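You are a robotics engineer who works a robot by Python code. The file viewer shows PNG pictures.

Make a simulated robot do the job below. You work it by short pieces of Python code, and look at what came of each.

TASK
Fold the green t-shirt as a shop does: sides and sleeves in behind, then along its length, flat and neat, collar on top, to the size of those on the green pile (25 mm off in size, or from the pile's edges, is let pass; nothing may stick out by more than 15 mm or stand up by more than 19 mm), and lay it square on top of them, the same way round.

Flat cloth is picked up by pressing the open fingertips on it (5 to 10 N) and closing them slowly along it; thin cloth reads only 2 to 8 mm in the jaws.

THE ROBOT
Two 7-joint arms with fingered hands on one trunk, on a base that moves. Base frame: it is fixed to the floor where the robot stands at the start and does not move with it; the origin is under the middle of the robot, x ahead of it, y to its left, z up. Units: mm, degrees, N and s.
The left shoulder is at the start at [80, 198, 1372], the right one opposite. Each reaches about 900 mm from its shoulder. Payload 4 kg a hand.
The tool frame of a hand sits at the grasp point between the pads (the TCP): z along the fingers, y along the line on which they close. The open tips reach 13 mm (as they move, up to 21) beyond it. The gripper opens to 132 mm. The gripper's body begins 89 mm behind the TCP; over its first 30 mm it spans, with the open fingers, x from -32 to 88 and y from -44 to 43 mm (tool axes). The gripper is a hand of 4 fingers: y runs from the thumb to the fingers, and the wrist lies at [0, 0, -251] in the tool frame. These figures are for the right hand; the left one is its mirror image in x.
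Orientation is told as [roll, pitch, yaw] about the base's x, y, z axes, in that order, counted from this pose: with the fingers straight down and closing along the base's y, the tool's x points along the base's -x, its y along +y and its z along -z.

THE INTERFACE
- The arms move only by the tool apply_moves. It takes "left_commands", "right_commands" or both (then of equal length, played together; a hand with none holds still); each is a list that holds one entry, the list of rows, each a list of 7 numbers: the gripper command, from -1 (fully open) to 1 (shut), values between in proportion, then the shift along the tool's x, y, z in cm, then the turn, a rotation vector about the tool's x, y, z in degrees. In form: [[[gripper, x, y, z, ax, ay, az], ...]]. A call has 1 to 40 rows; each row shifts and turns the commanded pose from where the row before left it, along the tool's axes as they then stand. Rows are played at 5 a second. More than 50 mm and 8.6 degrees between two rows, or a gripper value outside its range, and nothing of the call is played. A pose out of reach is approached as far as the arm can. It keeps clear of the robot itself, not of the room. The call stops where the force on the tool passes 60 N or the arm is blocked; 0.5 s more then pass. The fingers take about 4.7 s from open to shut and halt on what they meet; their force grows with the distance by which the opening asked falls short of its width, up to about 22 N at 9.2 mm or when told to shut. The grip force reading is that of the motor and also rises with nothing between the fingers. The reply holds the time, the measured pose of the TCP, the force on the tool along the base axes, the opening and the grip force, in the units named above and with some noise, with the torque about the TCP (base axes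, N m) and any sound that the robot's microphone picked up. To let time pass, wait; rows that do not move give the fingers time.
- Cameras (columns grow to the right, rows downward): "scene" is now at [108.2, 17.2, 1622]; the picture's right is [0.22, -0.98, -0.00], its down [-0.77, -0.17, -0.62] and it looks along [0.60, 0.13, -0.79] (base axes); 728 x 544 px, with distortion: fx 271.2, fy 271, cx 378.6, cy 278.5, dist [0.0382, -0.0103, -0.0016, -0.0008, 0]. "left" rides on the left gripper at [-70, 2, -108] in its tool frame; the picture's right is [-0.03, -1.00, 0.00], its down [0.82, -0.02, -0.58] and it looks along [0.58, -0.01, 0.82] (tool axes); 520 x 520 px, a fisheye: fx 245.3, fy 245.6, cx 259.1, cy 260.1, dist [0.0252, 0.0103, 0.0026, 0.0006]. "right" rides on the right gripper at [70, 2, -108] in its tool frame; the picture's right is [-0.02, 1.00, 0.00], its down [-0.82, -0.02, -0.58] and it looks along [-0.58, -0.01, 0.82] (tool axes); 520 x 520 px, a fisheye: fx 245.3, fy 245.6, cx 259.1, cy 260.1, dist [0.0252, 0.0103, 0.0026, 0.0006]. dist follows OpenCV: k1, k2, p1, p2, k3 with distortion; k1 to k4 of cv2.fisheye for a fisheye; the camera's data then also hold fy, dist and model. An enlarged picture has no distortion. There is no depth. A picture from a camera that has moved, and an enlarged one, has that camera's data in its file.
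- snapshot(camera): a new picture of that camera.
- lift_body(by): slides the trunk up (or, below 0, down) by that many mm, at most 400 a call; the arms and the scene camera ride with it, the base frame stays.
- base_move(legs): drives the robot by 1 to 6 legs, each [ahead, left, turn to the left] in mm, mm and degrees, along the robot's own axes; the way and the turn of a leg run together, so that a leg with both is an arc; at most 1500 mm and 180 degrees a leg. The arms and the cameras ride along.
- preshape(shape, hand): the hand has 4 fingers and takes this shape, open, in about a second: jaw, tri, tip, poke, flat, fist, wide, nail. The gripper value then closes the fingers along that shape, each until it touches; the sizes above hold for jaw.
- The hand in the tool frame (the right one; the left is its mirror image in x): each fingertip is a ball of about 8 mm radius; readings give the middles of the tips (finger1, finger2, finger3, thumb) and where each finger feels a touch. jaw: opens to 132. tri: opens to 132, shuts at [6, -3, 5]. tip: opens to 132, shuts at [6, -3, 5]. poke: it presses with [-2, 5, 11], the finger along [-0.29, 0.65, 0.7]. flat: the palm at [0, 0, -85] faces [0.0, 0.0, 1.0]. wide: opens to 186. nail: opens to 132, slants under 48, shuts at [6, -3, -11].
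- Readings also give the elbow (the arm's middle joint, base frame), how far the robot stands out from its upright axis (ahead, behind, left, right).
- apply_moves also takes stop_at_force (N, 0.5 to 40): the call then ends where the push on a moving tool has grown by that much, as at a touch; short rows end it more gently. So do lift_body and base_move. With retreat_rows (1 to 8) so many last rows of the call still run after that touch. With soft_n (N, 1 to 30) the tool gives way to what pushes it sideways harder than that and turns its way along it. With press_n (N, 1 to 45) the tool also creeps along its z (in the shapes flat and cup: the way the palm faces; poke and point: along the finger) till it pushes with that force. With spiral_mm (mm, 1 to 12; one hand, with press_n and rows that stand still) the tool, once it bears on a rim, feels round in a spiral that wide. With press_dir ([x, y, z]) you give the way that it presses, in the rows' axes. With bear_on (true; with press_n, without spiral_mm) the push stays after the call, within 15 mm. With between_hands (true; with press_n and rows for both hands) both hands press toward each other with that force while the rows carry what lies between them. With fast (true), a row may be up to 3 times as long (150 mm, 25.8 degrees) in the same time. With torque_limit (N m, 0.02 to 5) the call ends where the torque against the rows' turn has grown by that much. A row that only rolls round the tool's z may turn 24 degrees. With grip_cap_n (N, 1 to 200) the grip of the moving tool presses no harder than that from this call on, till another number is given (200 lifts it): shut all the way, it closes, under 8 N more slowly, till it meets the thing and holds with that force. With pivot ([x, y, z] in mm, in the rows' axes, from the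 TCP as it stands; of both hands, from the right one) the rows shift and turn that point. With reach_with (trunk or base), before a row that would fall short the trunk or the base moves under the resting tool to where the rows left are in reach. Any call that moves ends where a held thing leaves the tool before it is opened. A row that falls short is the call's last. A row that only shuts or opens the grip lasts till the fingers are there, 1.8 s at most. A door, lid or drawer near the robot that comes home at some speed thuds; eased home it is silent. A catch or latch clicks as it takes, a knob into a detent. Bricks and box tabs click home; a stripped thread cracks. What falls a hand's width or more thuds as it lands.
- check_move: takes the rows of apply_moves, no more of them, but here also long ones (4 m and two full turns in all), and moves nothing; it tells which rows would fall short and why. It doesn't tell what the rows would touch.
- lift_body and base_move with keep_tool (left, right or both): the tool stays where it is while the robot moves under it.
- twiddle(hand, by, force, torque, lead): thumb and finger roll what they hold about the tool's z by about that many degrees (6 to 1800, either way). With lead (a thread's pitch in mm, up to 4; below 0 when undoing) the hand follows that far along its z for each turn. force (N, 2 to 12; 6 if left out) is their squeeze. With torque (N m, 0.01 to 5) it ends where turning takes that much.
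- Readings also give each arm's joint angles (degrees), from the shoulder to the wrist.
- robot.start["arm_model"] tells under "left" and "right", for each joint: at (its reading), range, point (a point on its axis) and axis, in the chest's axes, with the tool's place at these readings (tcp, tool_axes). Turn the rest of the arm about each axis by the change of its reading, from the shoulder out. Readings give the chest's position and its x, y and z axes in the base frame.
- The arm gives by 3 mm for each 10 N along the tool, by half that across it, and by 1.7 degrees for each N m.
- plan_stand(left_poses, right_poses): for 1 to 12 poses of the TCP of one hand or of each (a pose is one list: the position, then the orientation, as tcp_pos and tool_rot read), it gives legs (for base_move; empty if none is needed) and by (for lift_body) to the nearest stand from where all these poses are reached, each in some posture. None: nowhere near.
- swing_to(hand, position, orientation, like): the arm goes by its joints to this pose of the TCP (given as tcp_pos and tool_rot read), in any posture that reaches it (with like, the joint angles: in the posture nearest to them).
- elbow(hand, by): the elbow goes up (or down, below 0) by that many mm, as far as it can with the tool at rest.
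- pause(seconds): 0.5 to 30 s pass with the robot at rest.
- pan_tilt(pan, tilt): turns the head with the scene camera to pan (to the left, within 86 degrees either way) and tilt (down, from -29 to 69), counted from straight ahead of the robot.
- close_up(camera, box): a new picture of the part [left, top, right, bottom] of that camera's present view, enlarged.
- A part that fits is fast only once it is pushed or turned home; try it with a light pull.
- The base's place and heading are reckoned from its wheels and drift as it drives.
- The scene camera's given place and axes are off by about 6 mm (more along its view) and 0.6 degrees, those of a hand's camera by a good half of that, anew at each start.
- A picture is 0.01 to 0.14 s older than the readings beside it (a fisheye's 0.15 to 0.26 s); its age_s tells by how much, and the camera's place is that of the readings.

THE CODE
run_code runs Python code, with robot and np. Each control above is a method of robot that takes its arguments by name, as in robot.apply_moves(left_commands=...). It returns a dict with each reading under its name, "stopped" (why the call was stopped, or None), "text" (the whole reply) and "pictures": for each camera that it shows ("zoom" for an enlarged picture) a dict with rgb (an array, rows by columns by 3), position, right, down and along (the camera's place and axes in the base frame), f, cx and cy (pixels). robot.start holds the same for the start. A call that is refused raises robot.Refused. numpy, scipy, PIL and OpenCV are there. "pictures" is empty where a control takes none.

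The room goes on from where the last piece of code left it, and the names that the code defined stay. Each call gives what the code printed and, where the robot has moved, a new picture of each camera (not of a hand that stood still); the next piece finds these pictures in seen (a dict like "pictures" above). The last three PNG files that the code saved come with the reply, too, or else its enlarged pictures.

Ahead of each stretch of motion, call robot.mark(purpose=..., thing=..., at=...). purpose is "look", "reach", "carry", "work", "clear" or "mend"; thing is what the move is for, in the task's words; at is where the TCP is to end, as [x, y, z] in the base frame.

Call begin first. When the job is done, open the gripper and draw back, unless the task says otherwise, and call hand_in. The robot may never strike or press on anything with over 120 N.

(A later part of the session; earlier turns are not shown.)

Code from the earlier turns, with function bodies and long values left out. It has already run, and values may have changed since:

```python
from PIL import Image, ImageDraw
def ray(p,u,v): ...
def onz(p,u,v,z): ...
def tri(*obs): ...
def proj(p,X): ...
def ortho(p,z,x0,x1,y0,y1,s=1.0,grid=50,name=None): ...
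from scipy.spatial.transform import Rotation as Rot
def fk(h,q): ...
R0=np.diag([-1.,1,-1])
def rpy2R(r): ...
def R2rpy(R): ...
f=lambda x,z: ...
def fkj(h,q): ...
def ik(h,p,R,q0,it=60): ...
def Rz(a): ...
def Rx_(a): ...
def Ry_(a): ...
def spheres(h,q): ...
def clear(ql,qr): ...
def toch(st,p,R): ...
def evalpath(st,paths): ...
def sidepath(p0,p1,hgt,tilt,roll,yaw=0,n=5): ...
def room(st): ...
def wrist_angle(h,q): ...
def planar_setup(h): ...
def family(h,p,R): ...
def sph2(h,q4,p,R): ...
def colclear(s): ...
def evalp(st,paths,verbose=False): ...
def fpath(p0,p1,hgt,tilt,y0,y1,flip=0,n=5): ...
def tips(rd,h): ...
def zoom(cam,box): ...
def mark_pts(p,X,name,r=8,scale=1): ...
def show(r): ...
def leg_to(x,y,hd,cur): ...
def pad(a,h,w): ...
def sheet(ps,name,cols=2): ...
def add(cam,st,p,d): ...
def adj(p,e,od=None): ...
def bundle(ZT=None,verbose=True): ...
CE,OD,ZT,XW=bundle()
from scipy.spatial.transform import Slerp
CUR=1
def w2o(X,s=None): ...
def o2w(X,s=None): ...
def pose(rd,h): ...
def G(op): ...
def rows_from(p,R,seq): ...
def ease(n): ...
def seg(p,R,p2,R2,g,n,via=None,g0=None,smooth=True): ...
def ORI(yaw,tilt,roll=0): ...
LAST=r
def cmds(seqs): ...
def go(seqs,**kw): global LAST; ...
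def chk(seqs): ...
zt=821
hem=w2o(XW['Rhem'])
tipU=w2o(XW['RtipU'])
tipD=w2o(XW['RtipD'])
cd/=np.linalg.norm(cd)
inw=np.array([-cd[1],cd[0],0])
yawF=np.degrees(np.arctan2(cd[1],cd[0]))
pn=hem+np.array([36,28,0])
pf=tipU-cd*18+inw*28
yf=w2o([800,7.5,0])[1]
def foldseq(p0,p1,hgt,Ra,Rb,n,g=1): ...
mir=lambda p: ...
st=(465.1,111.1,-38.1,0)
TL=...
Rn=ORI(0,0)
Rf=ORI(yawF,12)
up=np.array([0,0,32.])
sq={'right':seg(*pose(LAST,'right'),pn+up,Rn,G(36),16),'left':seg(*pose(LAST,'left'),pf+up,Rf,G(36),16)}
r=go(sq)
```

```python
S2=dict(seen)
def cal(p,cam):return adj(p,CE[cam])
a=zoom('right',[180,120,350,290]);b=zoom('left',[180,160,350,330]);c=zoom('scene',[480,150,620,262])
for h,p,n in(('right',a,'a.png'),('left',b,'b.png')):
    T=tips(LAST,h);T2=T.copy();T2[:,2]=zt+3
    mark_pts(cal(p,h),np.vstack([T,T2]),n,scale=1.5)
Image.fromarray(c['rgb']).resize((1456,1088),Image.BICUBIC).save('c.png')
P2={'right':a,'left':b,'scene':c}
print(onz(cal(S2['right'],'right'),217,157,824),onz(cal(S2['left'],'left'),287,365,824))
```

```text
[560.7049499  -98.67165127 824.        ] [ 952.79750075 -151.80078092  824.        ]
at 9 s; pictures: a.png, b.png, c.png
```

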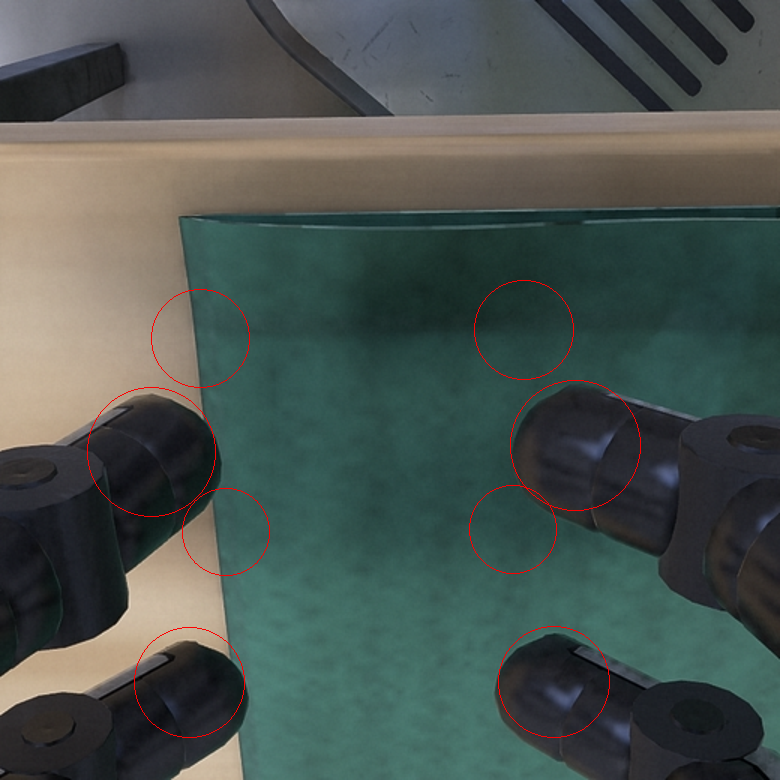

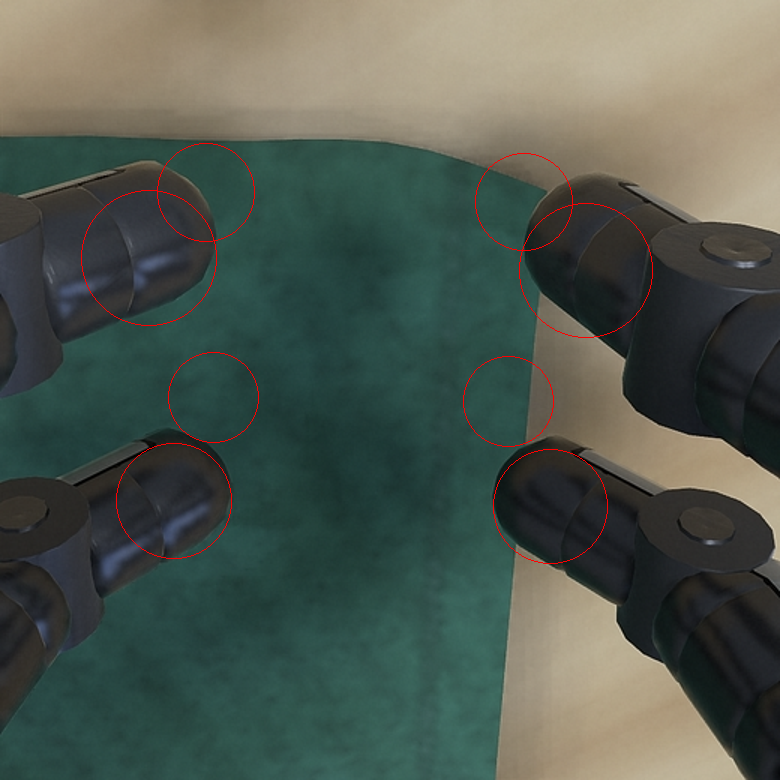

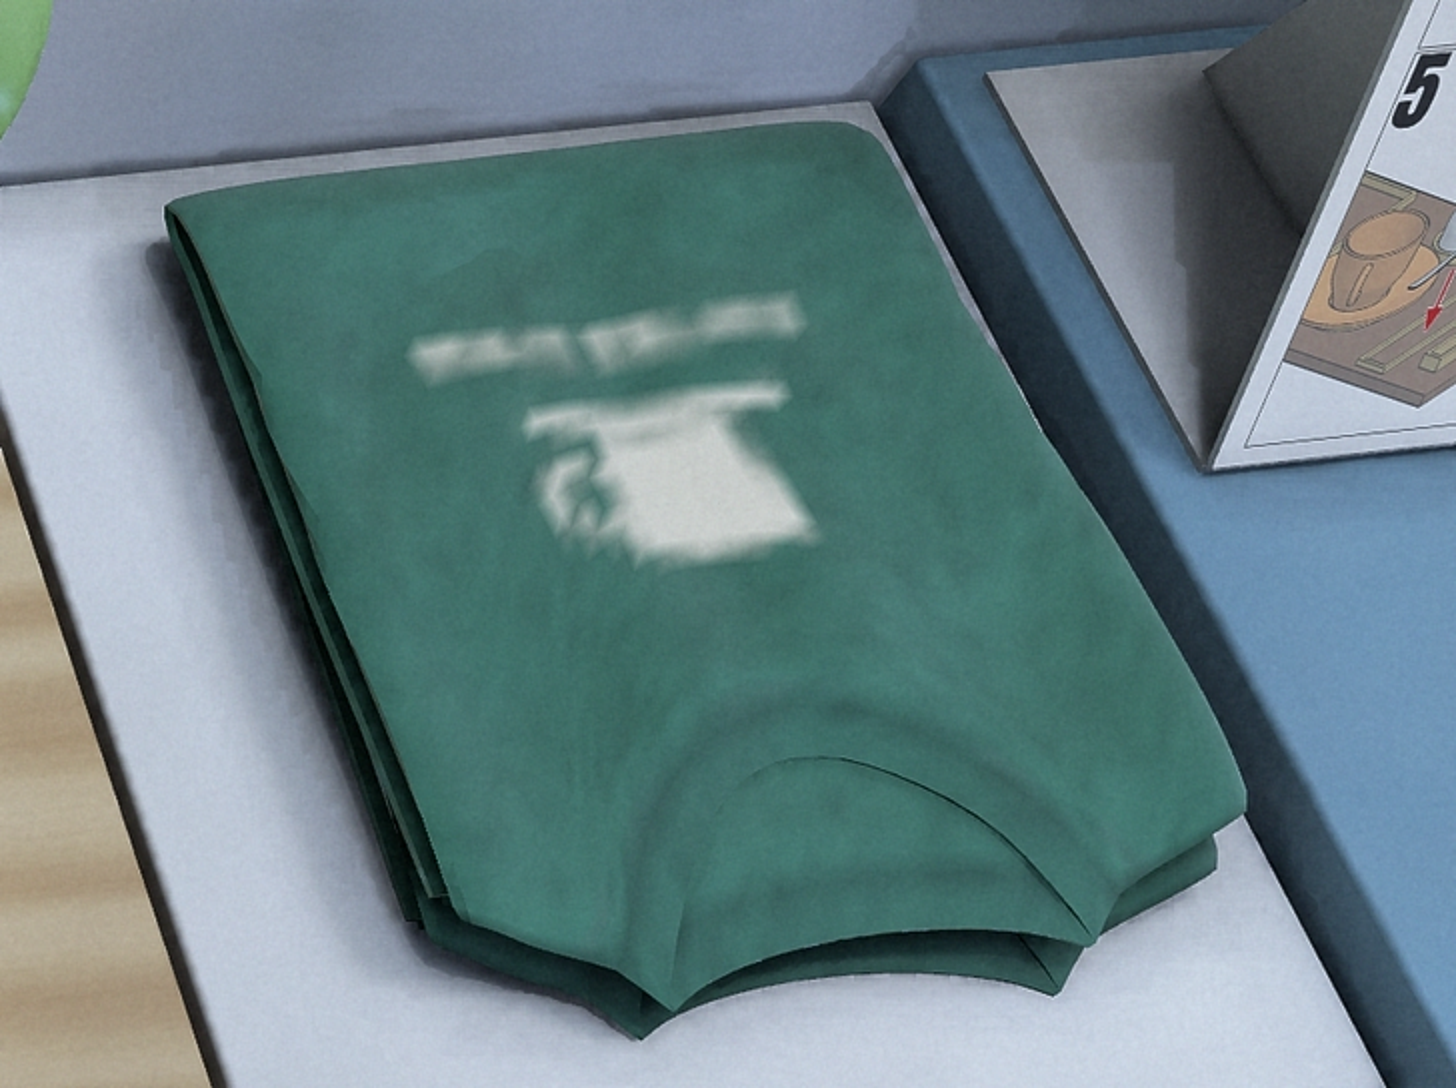

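```python
pn=np.array([597.,-69.5,842]);pf=pf+inw*1-cd*3;pf[2]=846
robot.mark(purpose='reach',thing='green t-shirt: right hem corner and right sleeve',at=pf.tolist())
r=go({'right':seg(*pose(LAST,'right'),pn,Rn,G(36),4),'left':seg(*pose(LAST,'left'),pf,Rf,G(36),4)},stop_at_force=8)
still=[[G(36),0,0,0,0,0,0]]*6
LAST=r=robot.apply_moves(left_commands=[still],right_commands=[still],press_n=7);show(r);print(r['text'])
for h in('left','right'):print(np.round(tips(r,h),1))
```

```text
stopped None t 11.0 base [469.1, 110.5, -38.1] chest [465.9, 110.0, 1369.1]
left [1089.6, -201.3, 846.4] [-0.2, -12.1, -32.6] F [-0.3, -0.5, 1.5] op 35.9 gf 0.0 q [-6.3, 35.8, 17.4, 30.8, 152.8, 85.5, -102.5]
right [597.0, -69.0, 842.5] [-0.1, 0.1, 0.0] F [-0.4, -0.3, 2.1] op 36.6 gf 0.0 q [-45.8, -48.7, 40.6, 106.2, 138.1, 121.6, 55.9]
stopped None t 12.7 base [469.1, 110.5, -38.1] chest [465.1, 110.5, 1369.2]
left [1090.6, -202.2, 839.7] [-0.3, -12.1, -32.6] F [-0.2, 0.0, 3.4] op 35.9 gf 0.1 q [-6.2, 37.9, 14.9, 29.2, 153.8, 83.1, -101.5]
right [596.6, -68.1, 835.3] [0.3, -0.1, 0.0] F [-1.4, -0.7, 6.5] op 36.6 gf 0.0 q [-45.5, -48.1, 39.2, 105.8, 139.6, 119.5, 56.8]
t: 12.7
left_tcp_pos: [1090.6, -202.2, 839.7]
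left_tool_rot: [-0.3, -12.1, -32.6]
left_wrist_force: [-0.2, 0.0, 3.4]
left_mean force: [0.58, 0.0, 1.77]
left_torque: [-0.17, 0.18, 0.08]
left_opening: 35.9
left_gripper_force: 0.1
left_shape: jaw
left_fingertips: [[-18.1, 26.3, 5.3], [18.1, 26.2, 5.0], [17.6, -26.3, 4.9], [-17.9, -25.9, 5.2]]
left_joint angles: [-6.2, 37.9, 14.9, 29.2, 153.8, 83.1, -101.5]
left_elbow: [834.0, 36.0, 1164.0]
right_tcp_pos: [596.6, -68.1, 835.3]
right_tool_rot: [0.3, -0.1, 0.0]
right_wrist_force: [-1.4, -0.7, 6.5]
right_mean force: [-0.31, -0.03, 2.31]
right_torque: [0.16, -0.24, -0.05]
right_opening: 36.6
right_gripper_force: 0.0
right_shape: jaw
right_fingertips: [[17.7, 25.3, 5.0], [-18.4, 25.2, 5.5], [-17.7, -25.9, 5.1], [17.8, -26.3, 5.9]]
right_joint angles: [-45.5, -48.1, 39.2, 105.8, 139.6, 119.5, 56.8]
right_elbow: [291.0, -108.0, 1086.0]
left joints allow a turn about the tool's z of: [70.0, -270.0]
right joints allow a turn about the tool's z of: [120.0, -230.0]
trunk travel left (down, up): [-782.0, 58.0]
robot x, y, heading: [469.1, 110.5, -38.1]
stands out: [750.0, 280.0, 280.0, 370.0]
chest position: [465.1, 110.5, 1369.2]
chest axes: [[0.7859, -0.6183, -0.001], [0.6183, 0.7859, 0.0003], [0.0007, -0.0008, 1.0]]
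head pan, tilt: [29.9, 66.0]
[[1120.6 -190.2  838.2]
 [1090.7 -171.2  830.9]
 [1062.8 -215.6  831.4]
 [1092.3 -234.   838.5]]
[[578.9 -42.8 830.4]
 [615.  -42.9 830. ]
 [614.3 -94.  830.1]
 [578.8 -94.4 829.2]]
at 13 s; pictures: scene, right, left
```

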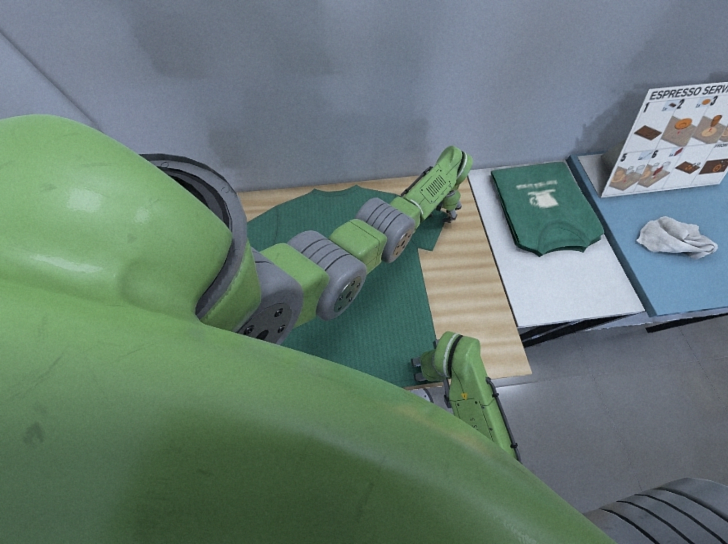

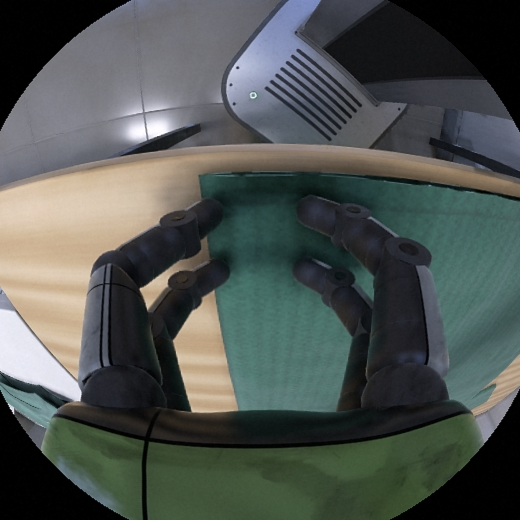

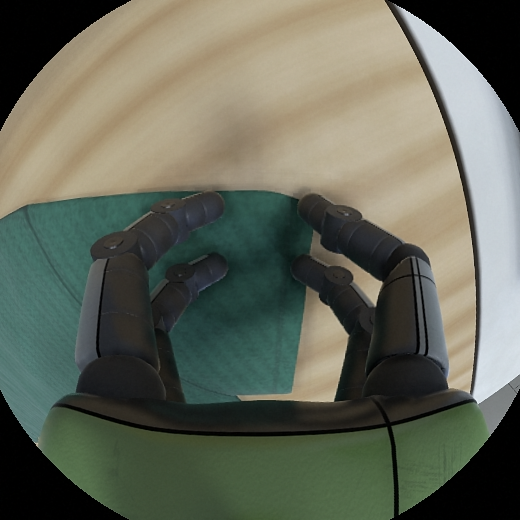

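```python
def pinchrows(op0,sgn,n=8,pre=3,post=3,endgap=4):
    rows=[[G(op0),0,0,0,0,0,0]]*pre
    for i in range(1,n+1):rows.append([G(op0*(1-i/n)),0,sgn*(op0-endgap)/2/n/10,0,0,0,0])
    return rows+[[1,0,0,0,0,0,0]]*post
robot.mark(purpose='work',thing='pinch up the green t-shirt at the right hem corner and sleeve',at=(pf+inw*16).tolist())
LAST=r=robot.apply_moves(left_commands=[pinchrows(36,1)],right_commands=[pinchrows(36,1)],press_n=7);show(r);print(r['text'])
```

```text
stopped None t 16.6 base [469.1, 110.5, -38.1] chest [464.5, 110.8, 1369.1]
left [1100.7, -189.9, 839.5] [-0.4, -12.1, -32.6] F [-0.3, -1.0, 6.8] op 0.0 gf 22.5 q [-4.6, 37.6, 15.2, 29.3, 154.2, 83.1, -103.3]
right [597.2, -53.0, 833.1] [-0.1, 0.0, 0.0] F [-1.5, -2.1, 7.8] op 13.7 gf 22.2 q [-50.2, -46.9, 38.6, 105.3, 139.1, 119.8, 61.3]
t: 16.6
left_tcp_pos: [1100.7, -189.9, 839.5]
left_tool_rot: [-0.4, -12.1, -32.6]
left_wrist_force: [-0.3, -1.0, 6.8]
left_mean force: [-1.27, -1.61, 7.18]
left_torque: [0.04, 0.16, 0.01]
left_opening: 0.0
left_gripper_force: 22.5
left_shape: jaw
left_fingertips: [[-18.4, 7.0, 6.0], [18.4, 5.7, 4.9], [17.1, -9.7, 5.2], [-18.1, -4.1, 6.2]]
left_joint angles: [-4.6, 37.6, 15.2, 29.3, 154.2, 83.1, -103.3]
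left_elbow: [839.0, 42.0, 1163.0]
right_tcp_pos: [597.2, -53.0, 833.1]
right_tool_rot: [-0.1, 0.0, 0.0]
right_wrist_force: [-1.5, -2.1, 7.8]
right_mean force: [-0.58, -1.99, 7.38]
right_torque: [-0.1, -0.06, -0.12]
right_opening: 13.7
right_gripper_force: 22.2
right_shape: jaw
right_fingertips: [[17.8, 5.2, 1.6], [-17.9, 8.2, 2.9], [-18.1, -7.7, 2.1], [19.0, -9.9, 3.4]]
right_joint angles: [-50.2, -46.9, 38.6, 105.3, 139.1, 119.8, 61.3]
right_elbow: [296.0, -116.0, 1082.9]
left joints allow a turn about the tool's z of: [70.0, -270.0]
right joints allow a turn about the tool's z of: [110.0, -240.0]
trunk travel left (down, up): [-782.0, 58.0]
robot x, y, heading: [469.1, 110.5, -38.1]
stands out: [750.0, 280.0, 280.0, 380.0]
chest position: [464.5, 110.8, 1369.1]
chest axes: [[0.786, -0.6182, -0.0006], [0.6182, 0.786, 0.0004], [0.0002, -0.0006, 1.0]]
head pan, tilt: [29.9, 66.0]
at 17 s; pictures: scene, right, left
```

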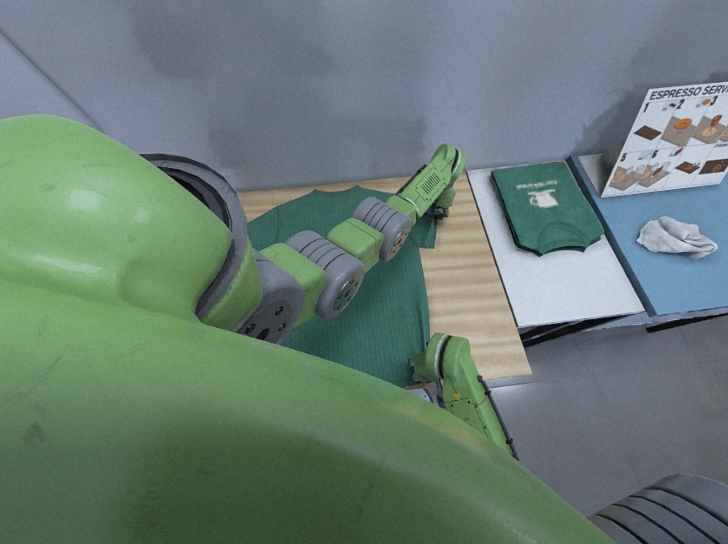

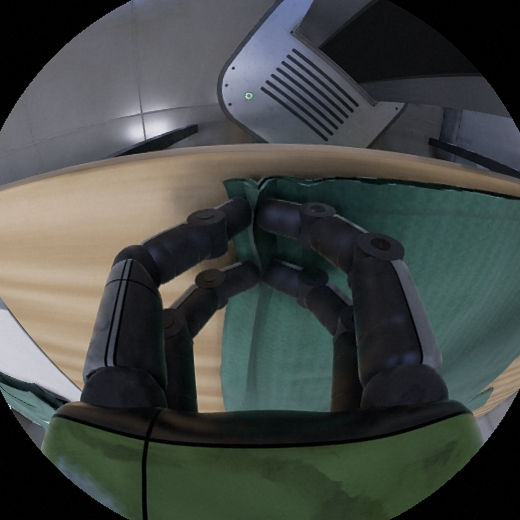

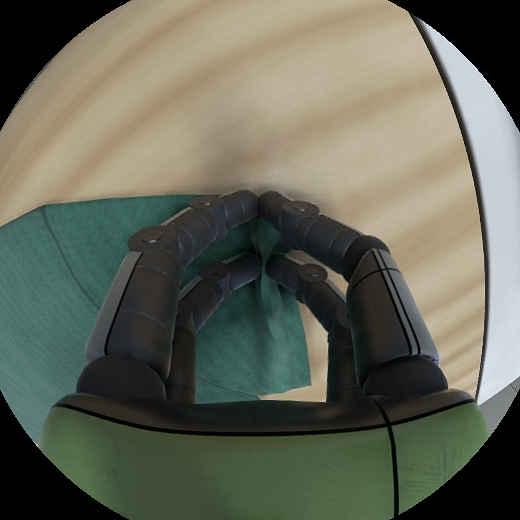

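```python
a=zoom('right',[200,165,320,285]);b=zoom('left',[200,180,320,300])
Image.fromarray(np.hstack([a['rgb'],b['rgb']])).resize((1560,780),Image.BICUBIC).save('a.png')
```

```text
at 17 s; pictures: a.png
```

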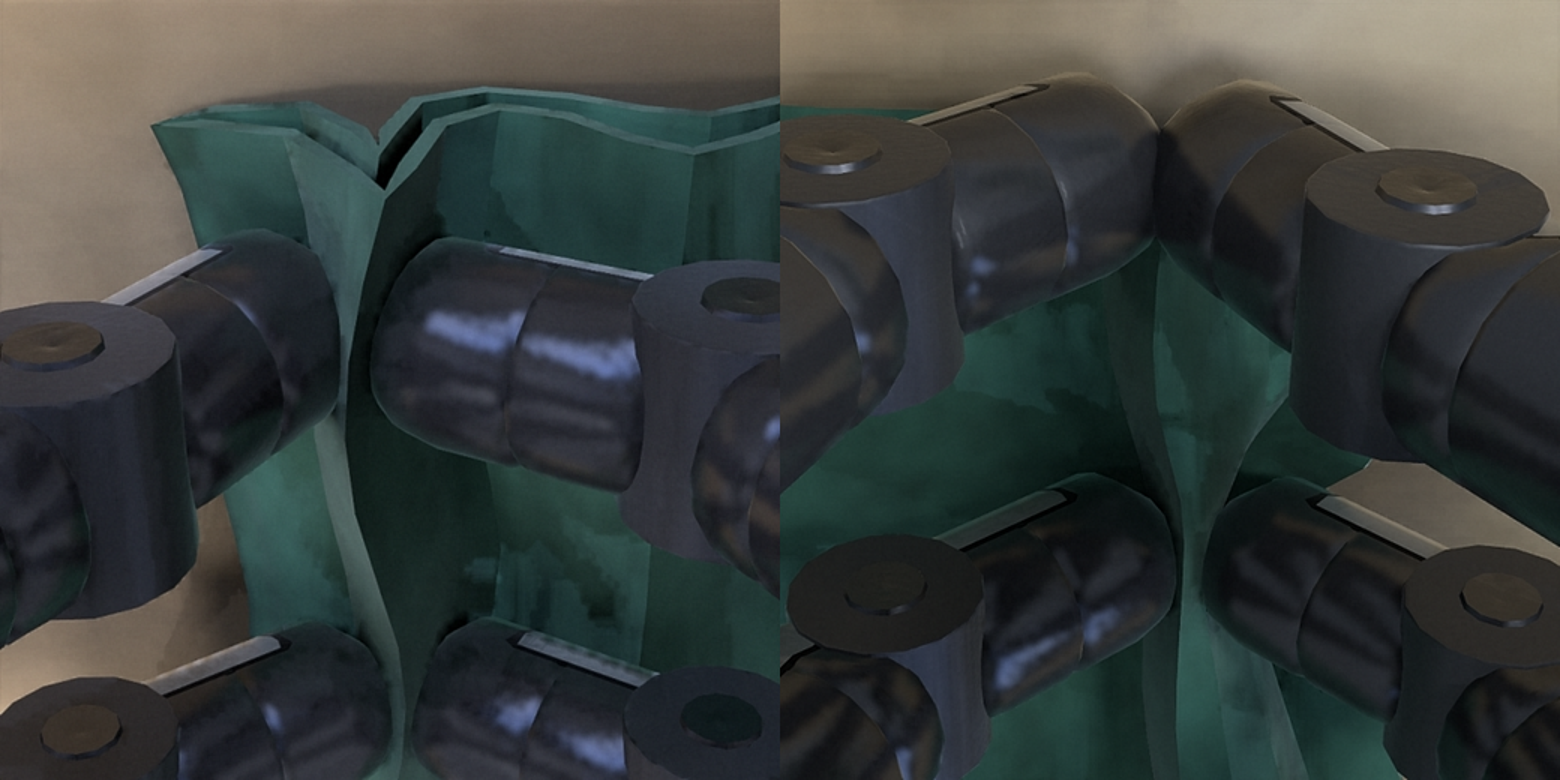

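```python
pn0,Rn0=pose(LAST,'right');pf0,Rf0=pose(LAST,'left')
yfn=w2o([590,7.5,0])[1];yff=w2o([1090,7.5,0])[1]
pn1=np.array([pn0[0],2*yfn-pn0[1]-10,842]);pf1=np.array([pf0[0],2*yff-pf0[1]-12,852])
FS={'right':foldseq(pn0,pn1,52,Rn0,ORI(0,0),22),'left':foldseq(pf0,pf1,165,Rf0,ORI(30,20),22)}
print(pn1,pf1)
t=chk(FS)
if t.startswith('every row'):
    robot.mark(purpose='work',thing='fold the right side and sleeve of the green t-shirt in',at=pf1.tolist())
    r=go({h:FS[h][:10] for h in FS})
```

```text
[597.2         62.08129032 842.        ] [1100.7         191.63733132  852.        ]
every row is in reach
left fingertips at the last pose, as now bent (base frame): [[1113.0, 208.0, 850.0], [1084.0, 190.0, 839.0], [1092.0, 176.0, 839.0], [1117.0, 199.0, 851.0]]
right fingertips at the last pose, as now bent (base frame): [[578.0, 67.0, 838.0], [614.0, 71.0, 837.0], [614.0, 55.0, 837.0], [577.0, 52.0, 836.0]]
stopped None t 19.5 base [469.1, 110.5, -38.1] chest [465.8, 110.7, 1369.1]
left [1099.1, -20.3, 996.5] [0.9, -15.8, -5.4] F [0.8, -0.9, -0.8] op 0.0 gf 22.5 q [6.5, -1.5, 58.2, 59.0, 127.0, 127.1, -111.4]
right [596.3, -1.8, 883.4] [0.1, 0.0, 0.0] F [-1.1, 0.3, -1.3] op 13.3 gf 22.2 q [-63.9, -47.7, 46.2, 107.1, 130.5, 133.8, 66.1]
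at 20 s; pictures: scene, right, left
```

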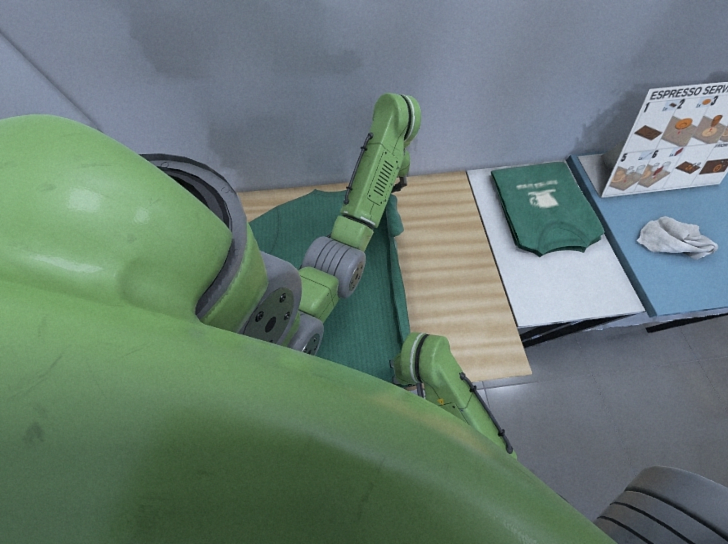

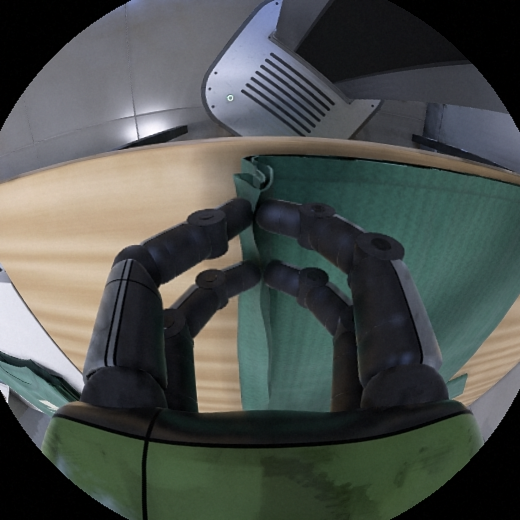

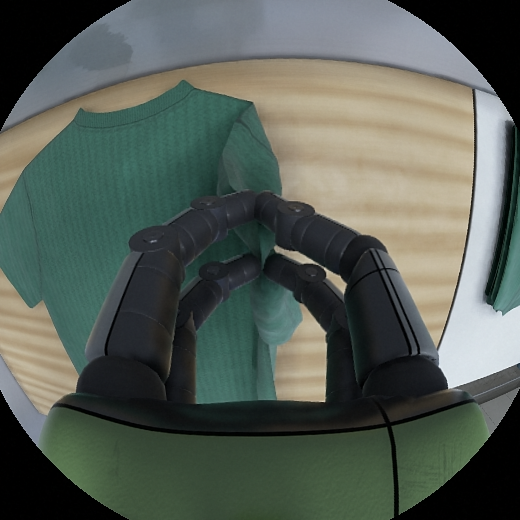

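```python
r=go({h:FS[h][10:] for h in FS})
a=zoom('scene',[300,170,480,305]);b=zoom('scene',[330,290,490,410])
sheet([a,b],'a.png')
ortho(cal(seen['scene'],'scene'),826,500,1320,-300,600,s=1.2,grid=50,name='b.png');
```

```text
stopped None t 25.0 base [469.1, 110.5, -38.1] chest [465.7, 111.5, 1369.1]
left [1100.3, 191.8, 853.1] [0.3, -19.6, 29.8] F [0.0, -2.5, 0.7] op 0.0 gf 22.0 q [27.9, -12.5, 41.5, 70.5, 135.5, 101.9, -81.9]
right [597.8, 62.4, 841.9] [0.1, 0.0, 0.0] F [-1.2, 0.8, 1.1] op 13.3 gf 22.4 q [-77.2, -36.3, 37.6, 100.4, 134.9, 127.0, 83.9]
a.png tile 728 543
at 25 s; pictures: scene, right, left, a.png, b.png
```

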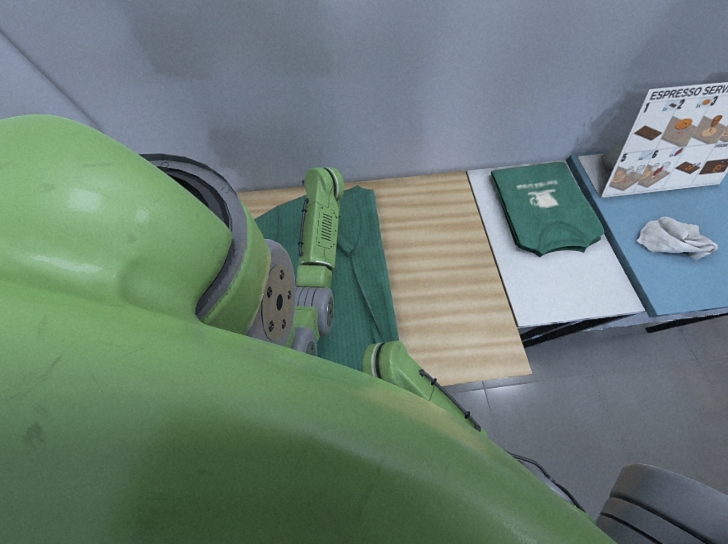

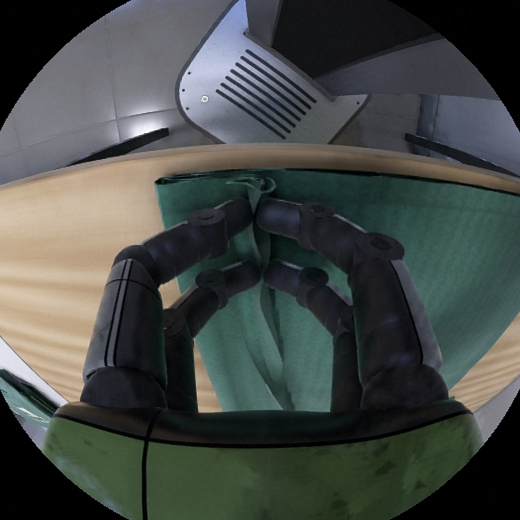

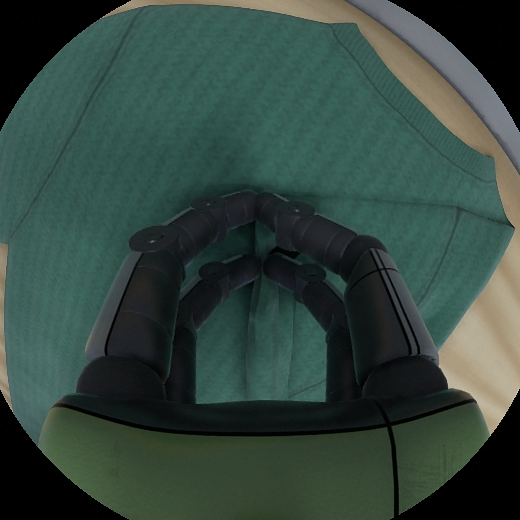

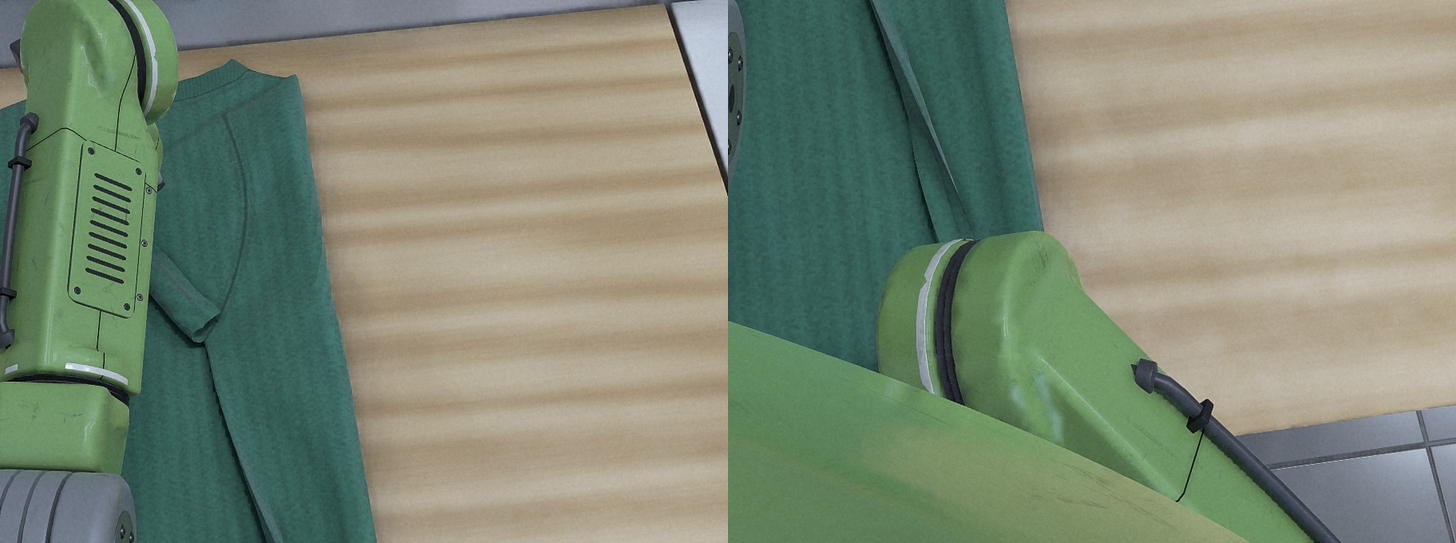

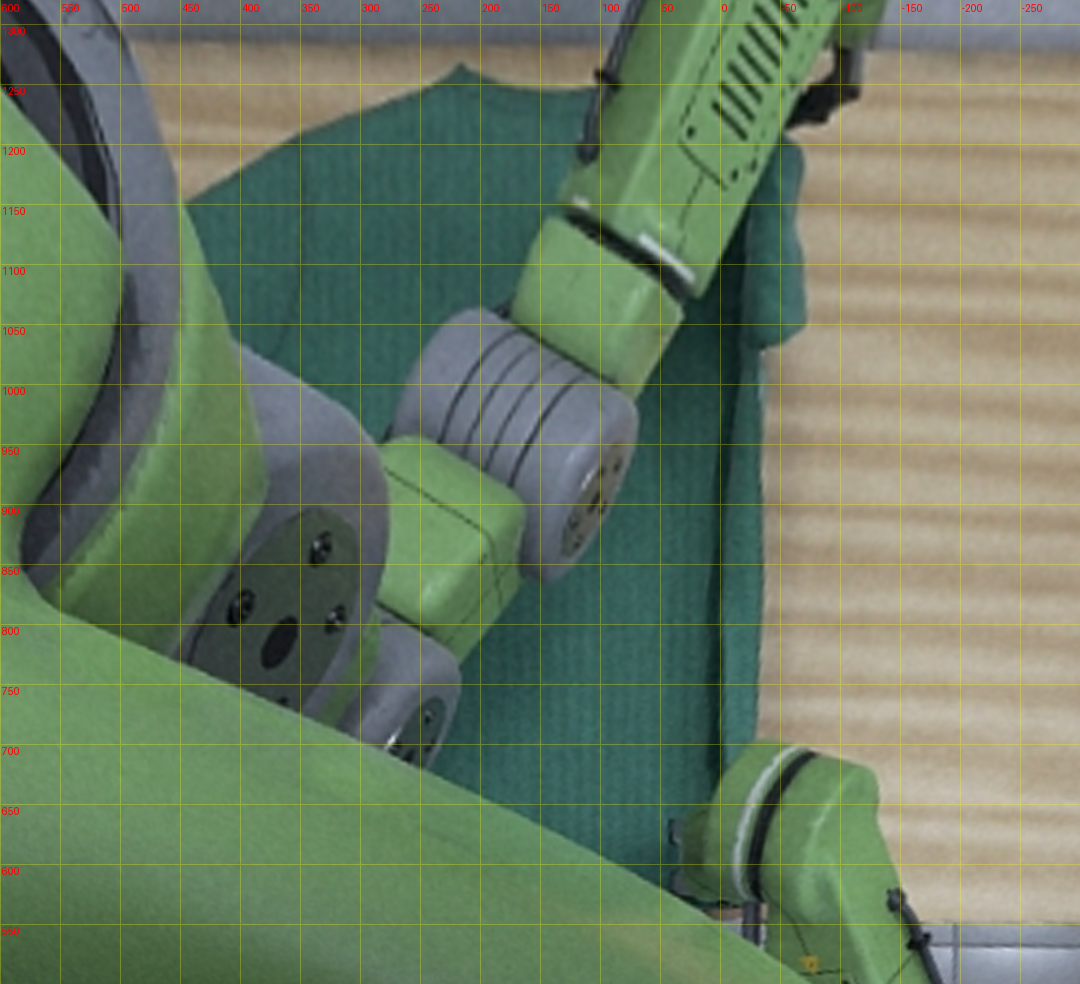

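```python
S3=dict(seen)
ac=cal(a,'scene');bc=cal(b,'scene')
for q in[(298,76),(310,150),(323,230),(340,330),(358,440),(376,540)]:print(np.round(o2w(onz(ac,*q,825))))
for q in[(278,0),(296,110),(314,228)]:print(np.round(o2w(onz(bc,*q,825))))
print('collar',np.round(o2w(onz(ac,234,60,824))),'shoulder seam',np.round(o2w(onz(ac,224,113,828))))
c=zoom('right',[140,150,330,340]);d=zoom('left',[190,170,370,350])
print('hem fold',np.round(o2w(onz(cal(S3['right'],'right'),155,181,825))))
print('L cam',np.round(o2w(onz(cal(S3['left'],'left'),515,226,825))),np.round(o2w(onz(cal(S3['left'],'left'),494,157,825))),np.round(o2w(onz(cal(S3['left'],'left'),356,24,825))),np.round(o2w(onz(cal(S3['left'],'left'),438,350,825))))
Image.fromarray(np.hstack([c['rgb'],d['rgb']])).resize((1560,780),Image.BICUBIC).save('a.png')
ortho(cal(S3['scene'],'scene'),826,500,1320,-150,500,s=1.2,grid=50,name='b.png');
```

```text
[1229.    8.  825.]
[1146.    8.  825.]
[1062.    8.  825.]
[965.   7. 825.]
[868.   7. 825.]
[786.   5. 825.]
[832.   4. 825.]
[755.   4. 825.]
[678.   5. 825.]
collar [1255.   63.  824.] shoulder seam [1193.   78.  828.]
hem fold [556.   4. 825.]
L cam [1233.   -2.  825.] [1258.   64.  825.] [1259.  217.  825.] [1092.   -5.  825.]
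at 25 s; pictures: a.png, b.png
```

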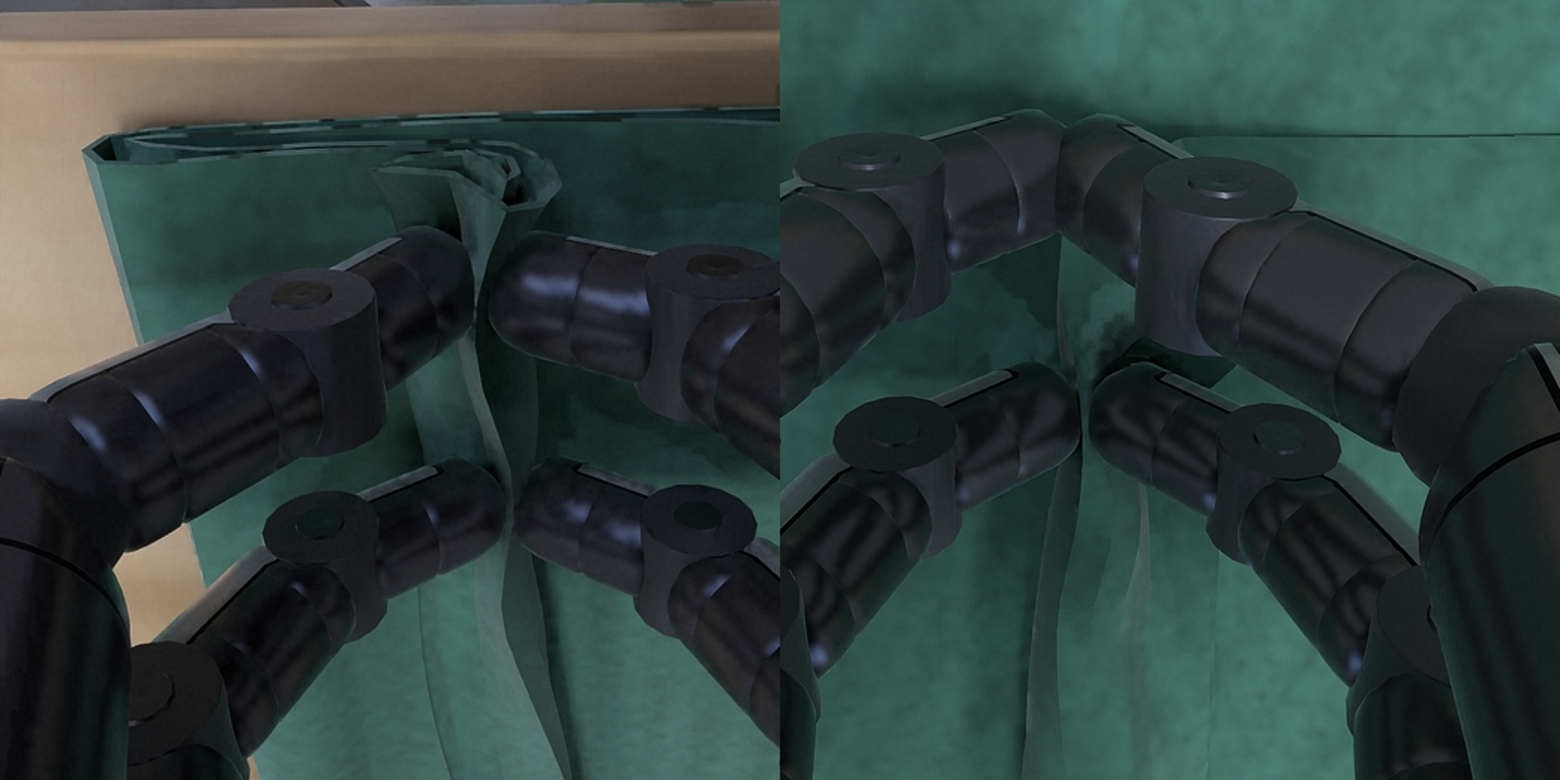

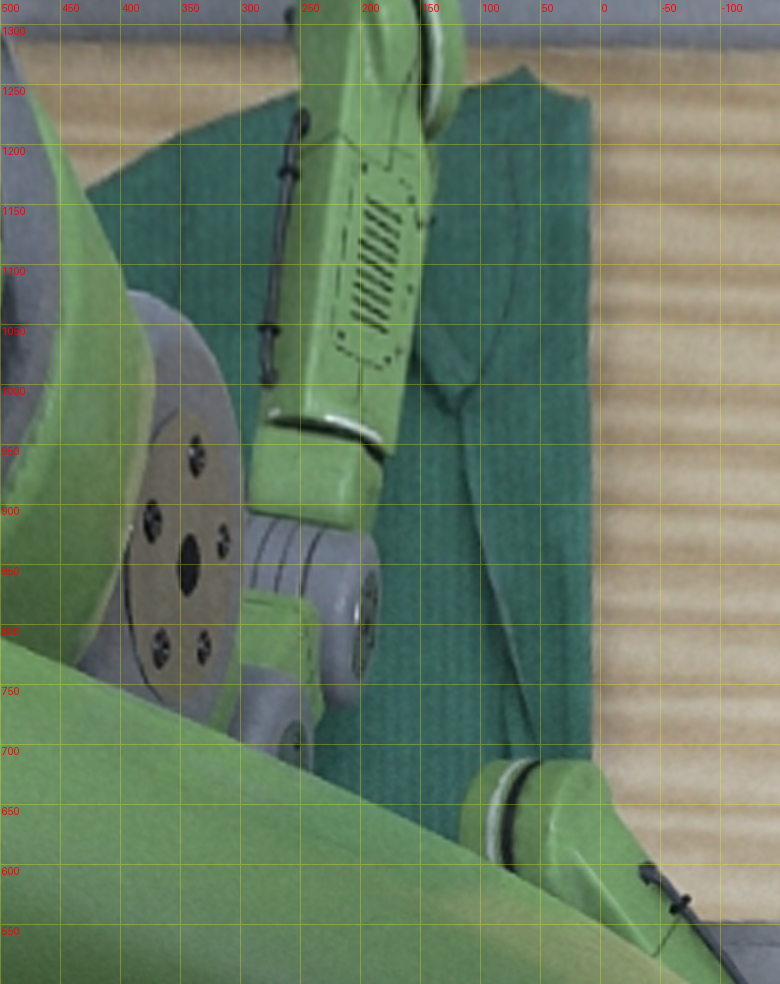

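```python
def combseq(h,sgn,op,sweep,dz=0,n_open=7,step=8,pull=0):
    p,R=pose(LAST,h);d=R[:,1]*sgn;d=np.array([d[0],d[1],0]);d/=np.linalg.norm(d);o=[]
    p=p+np.array([0,0,dz])+d*pull
    o.append((p,R,1))
    for i in range(1,n_open+1):o.append((p+d*(op/2)*i/n_open,R,G(op*i/n_open)))
    n=int(round(sweep/step))
    for i in range(1,n+1):o.append((p+d*(op/2+sweep*i/n),R,G(op)))
    return o
CS={'right':combseq('right',1,42,72,dz=-1,pull=3),'left':combseq('left',1,42,72,dz=-3,pull=3)}
t=chk(CS)
if t.startswith('every row'):
    robot.mark(purpose='work',thing='smooth the folded-in edge of the green t-shirt',at=CS['left'][-1][0].tolist())
    r=go({h:CS[h][:11] for h in CS})
    c=zoom('right',[140,150,330,340]);d=zoom('left',[190,170,370,350])
    Image.fromarray(np.hstack([c['rgb'],d['rgb']])).resize((1560,780),Image.BICUBIC).save('a.png')
```

```text
every row is in reach
left fingertips at the last pose, as now bent (base frame): [[1065.0, 290.0, 851.0], [1036.0, 272.0, 840.0], [1043.0, 259.0, 839.0], [1069.0, 282.0, 852.0]]
right fingertips at the last pose, as now bent (base frame): [[579.0, 163.0, 840.0], [615.0, 166.0, 839.0], [615.0, 150.0, 839.0], [578.0, 148.0, 838.0]]
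stopped None t 28.4 base [469.1, 110.5, -38.1] chest [465.7, 112.0, 1369.1]
left [1076.0, 233.1, 850.5] [0.3, -19.7, 29.8] F [1.0, -2.1, -0.4] op 42.5 gf 0.1 q [33.7, -18.8, 42.9, 75.7, 137.6, 100.6, -87.1]
right [596.5, 110.6, 840.7] [0.1, 0.0, 0.0] F [0.4, 0.0, 1.3] op 19.6 gf 0.7 q [-85.0, -29.7, 36.7, 95.6, 134.0, 128.5, 90.8]
at 28 s; pictures: scene, right, left, a.png
```

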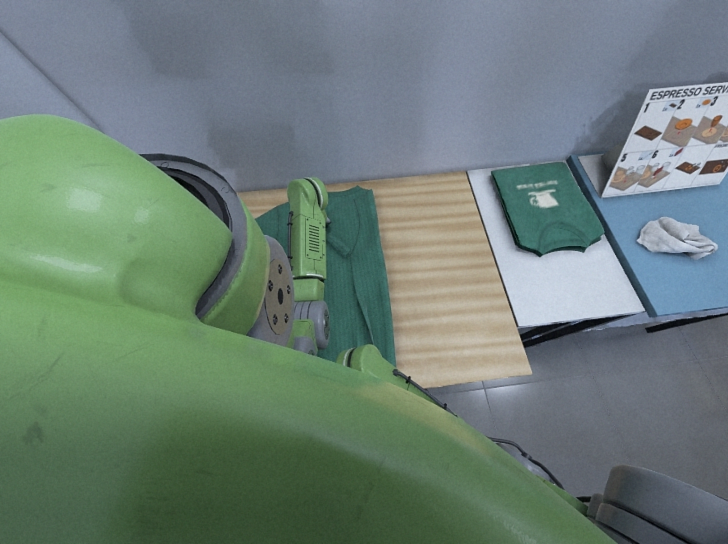

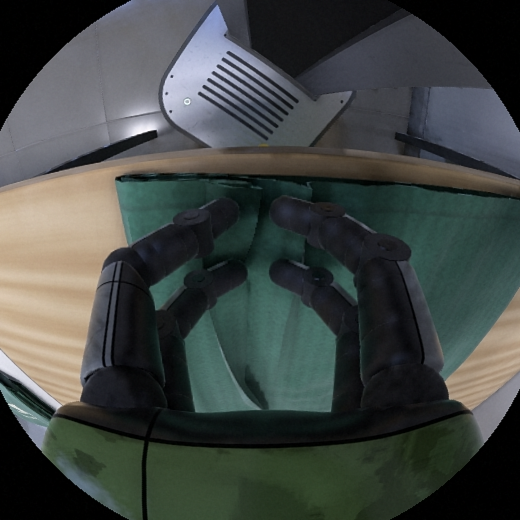

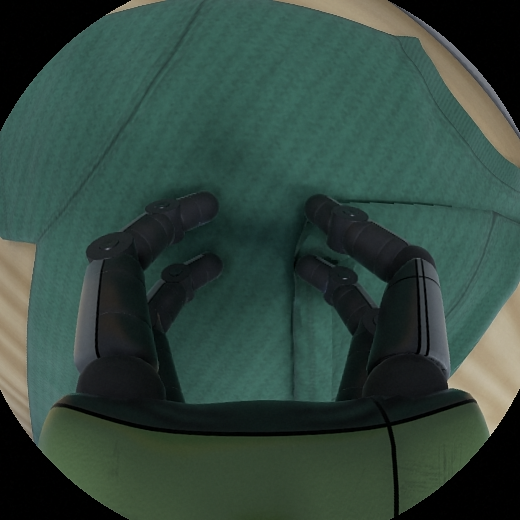

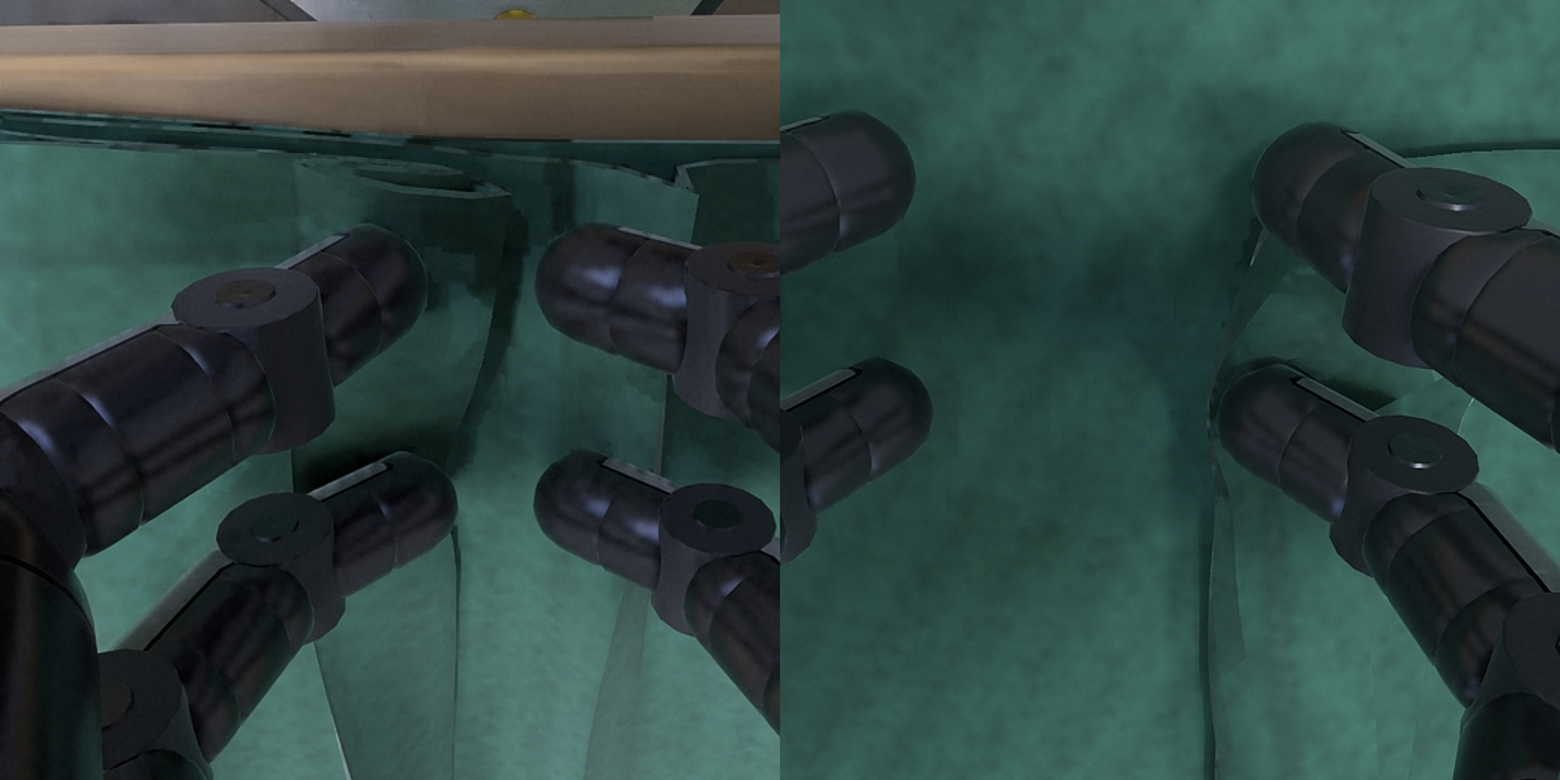

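```python
S4=dict(seen);print(LAST['text'])
print('hem fold',np.round(o2w(onz(cal(S4['right'],'right'),116,179,825))))
a=zoom('scene',[300,170,480,305]);b=zoom('scene',[330,290,490,410])
e=zoom('right',[100,130,260,290]);f=zoom('right',[220,130,380,290]);g=zoom('right',[180,280,340,440])
sheet([a,b],'a.png');sheet([e,f,g],'c.png',3)
ortho(cal(S4['scene'],'scene'),826,500,1320,-150,500,s=1.2,grid=50,name='b.png');
```

```text
t: 28.4
left_tcp_pos: [1076.0, 233.1, 850.5]
left_tool_rot: [0.3, -19.7, 29.8]
left_wrist_force: [1.0, -2.1, -0.4]
left_torque: [0.35, 0.22, -0.01]
left_opening: 42.5
left_gripper_force: 0.1
left_shape: jaw
left_fingertips: [[-18.1, 28.8, 4.6], [18.4, 29.1, 5.1], [18.6, -28.3, 4.6], [-17.8, -29.5, 5.2]]
left_joint angles: [33.7, -18.8, 42.9, 75.7, 137.6, 100.6, -87.1]
left_elbow: [696.0, 214.0, 1072.0]
right_tcp_pos: [596.5, 110.6, 840.7]
right_tool_rot: [0.1, 0.0, 0.0]
right_wrist_force: [0.4, 0.0, 1.3]
right_torque: [0.11, 0.04, 0.03]
right_opening: 19.6
right_gripper_force: 0.7
right_shape: jaw
right_fingertips: [[18.2, 11.7, 3.6], [-17.5, 12.3, 3.5], [-18.6, -15.8, 5.8], [18.6, -17.9, 3.9]]
right_joint angles: [-85.0, -29.7, 36.7, 95.6, 134.0, 128.5, 90.8]
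right_elbow: [386.0, -113.0, 1061.0]
left joints allow a turn about the tool's z of: [90.0, -260.0]
right joints allow a turn about the tool's z of: [80.0, -270.0]
trunk travel left (down, up): [-782.0, 58.0]
robot x, y, heading: [469.1, 110.5, -38.1]
stands out: [470.0, 280.0, 520.0, 350.0]
chest position: [465.7, 112.0, 1369.1]
chest axes: [[0.7859, -0.6183, -0.0007], [0.6183, 0.7859, -0.0009], [0.0011, 0.0002, 1.0]]
head pan, tilt: [29.9, 66.0]
hem fold [550.  28. 825.]
a.png tile 728 543
c.png tile 520 520
at 28 s; pictures: a.png, c.png, b.png
```

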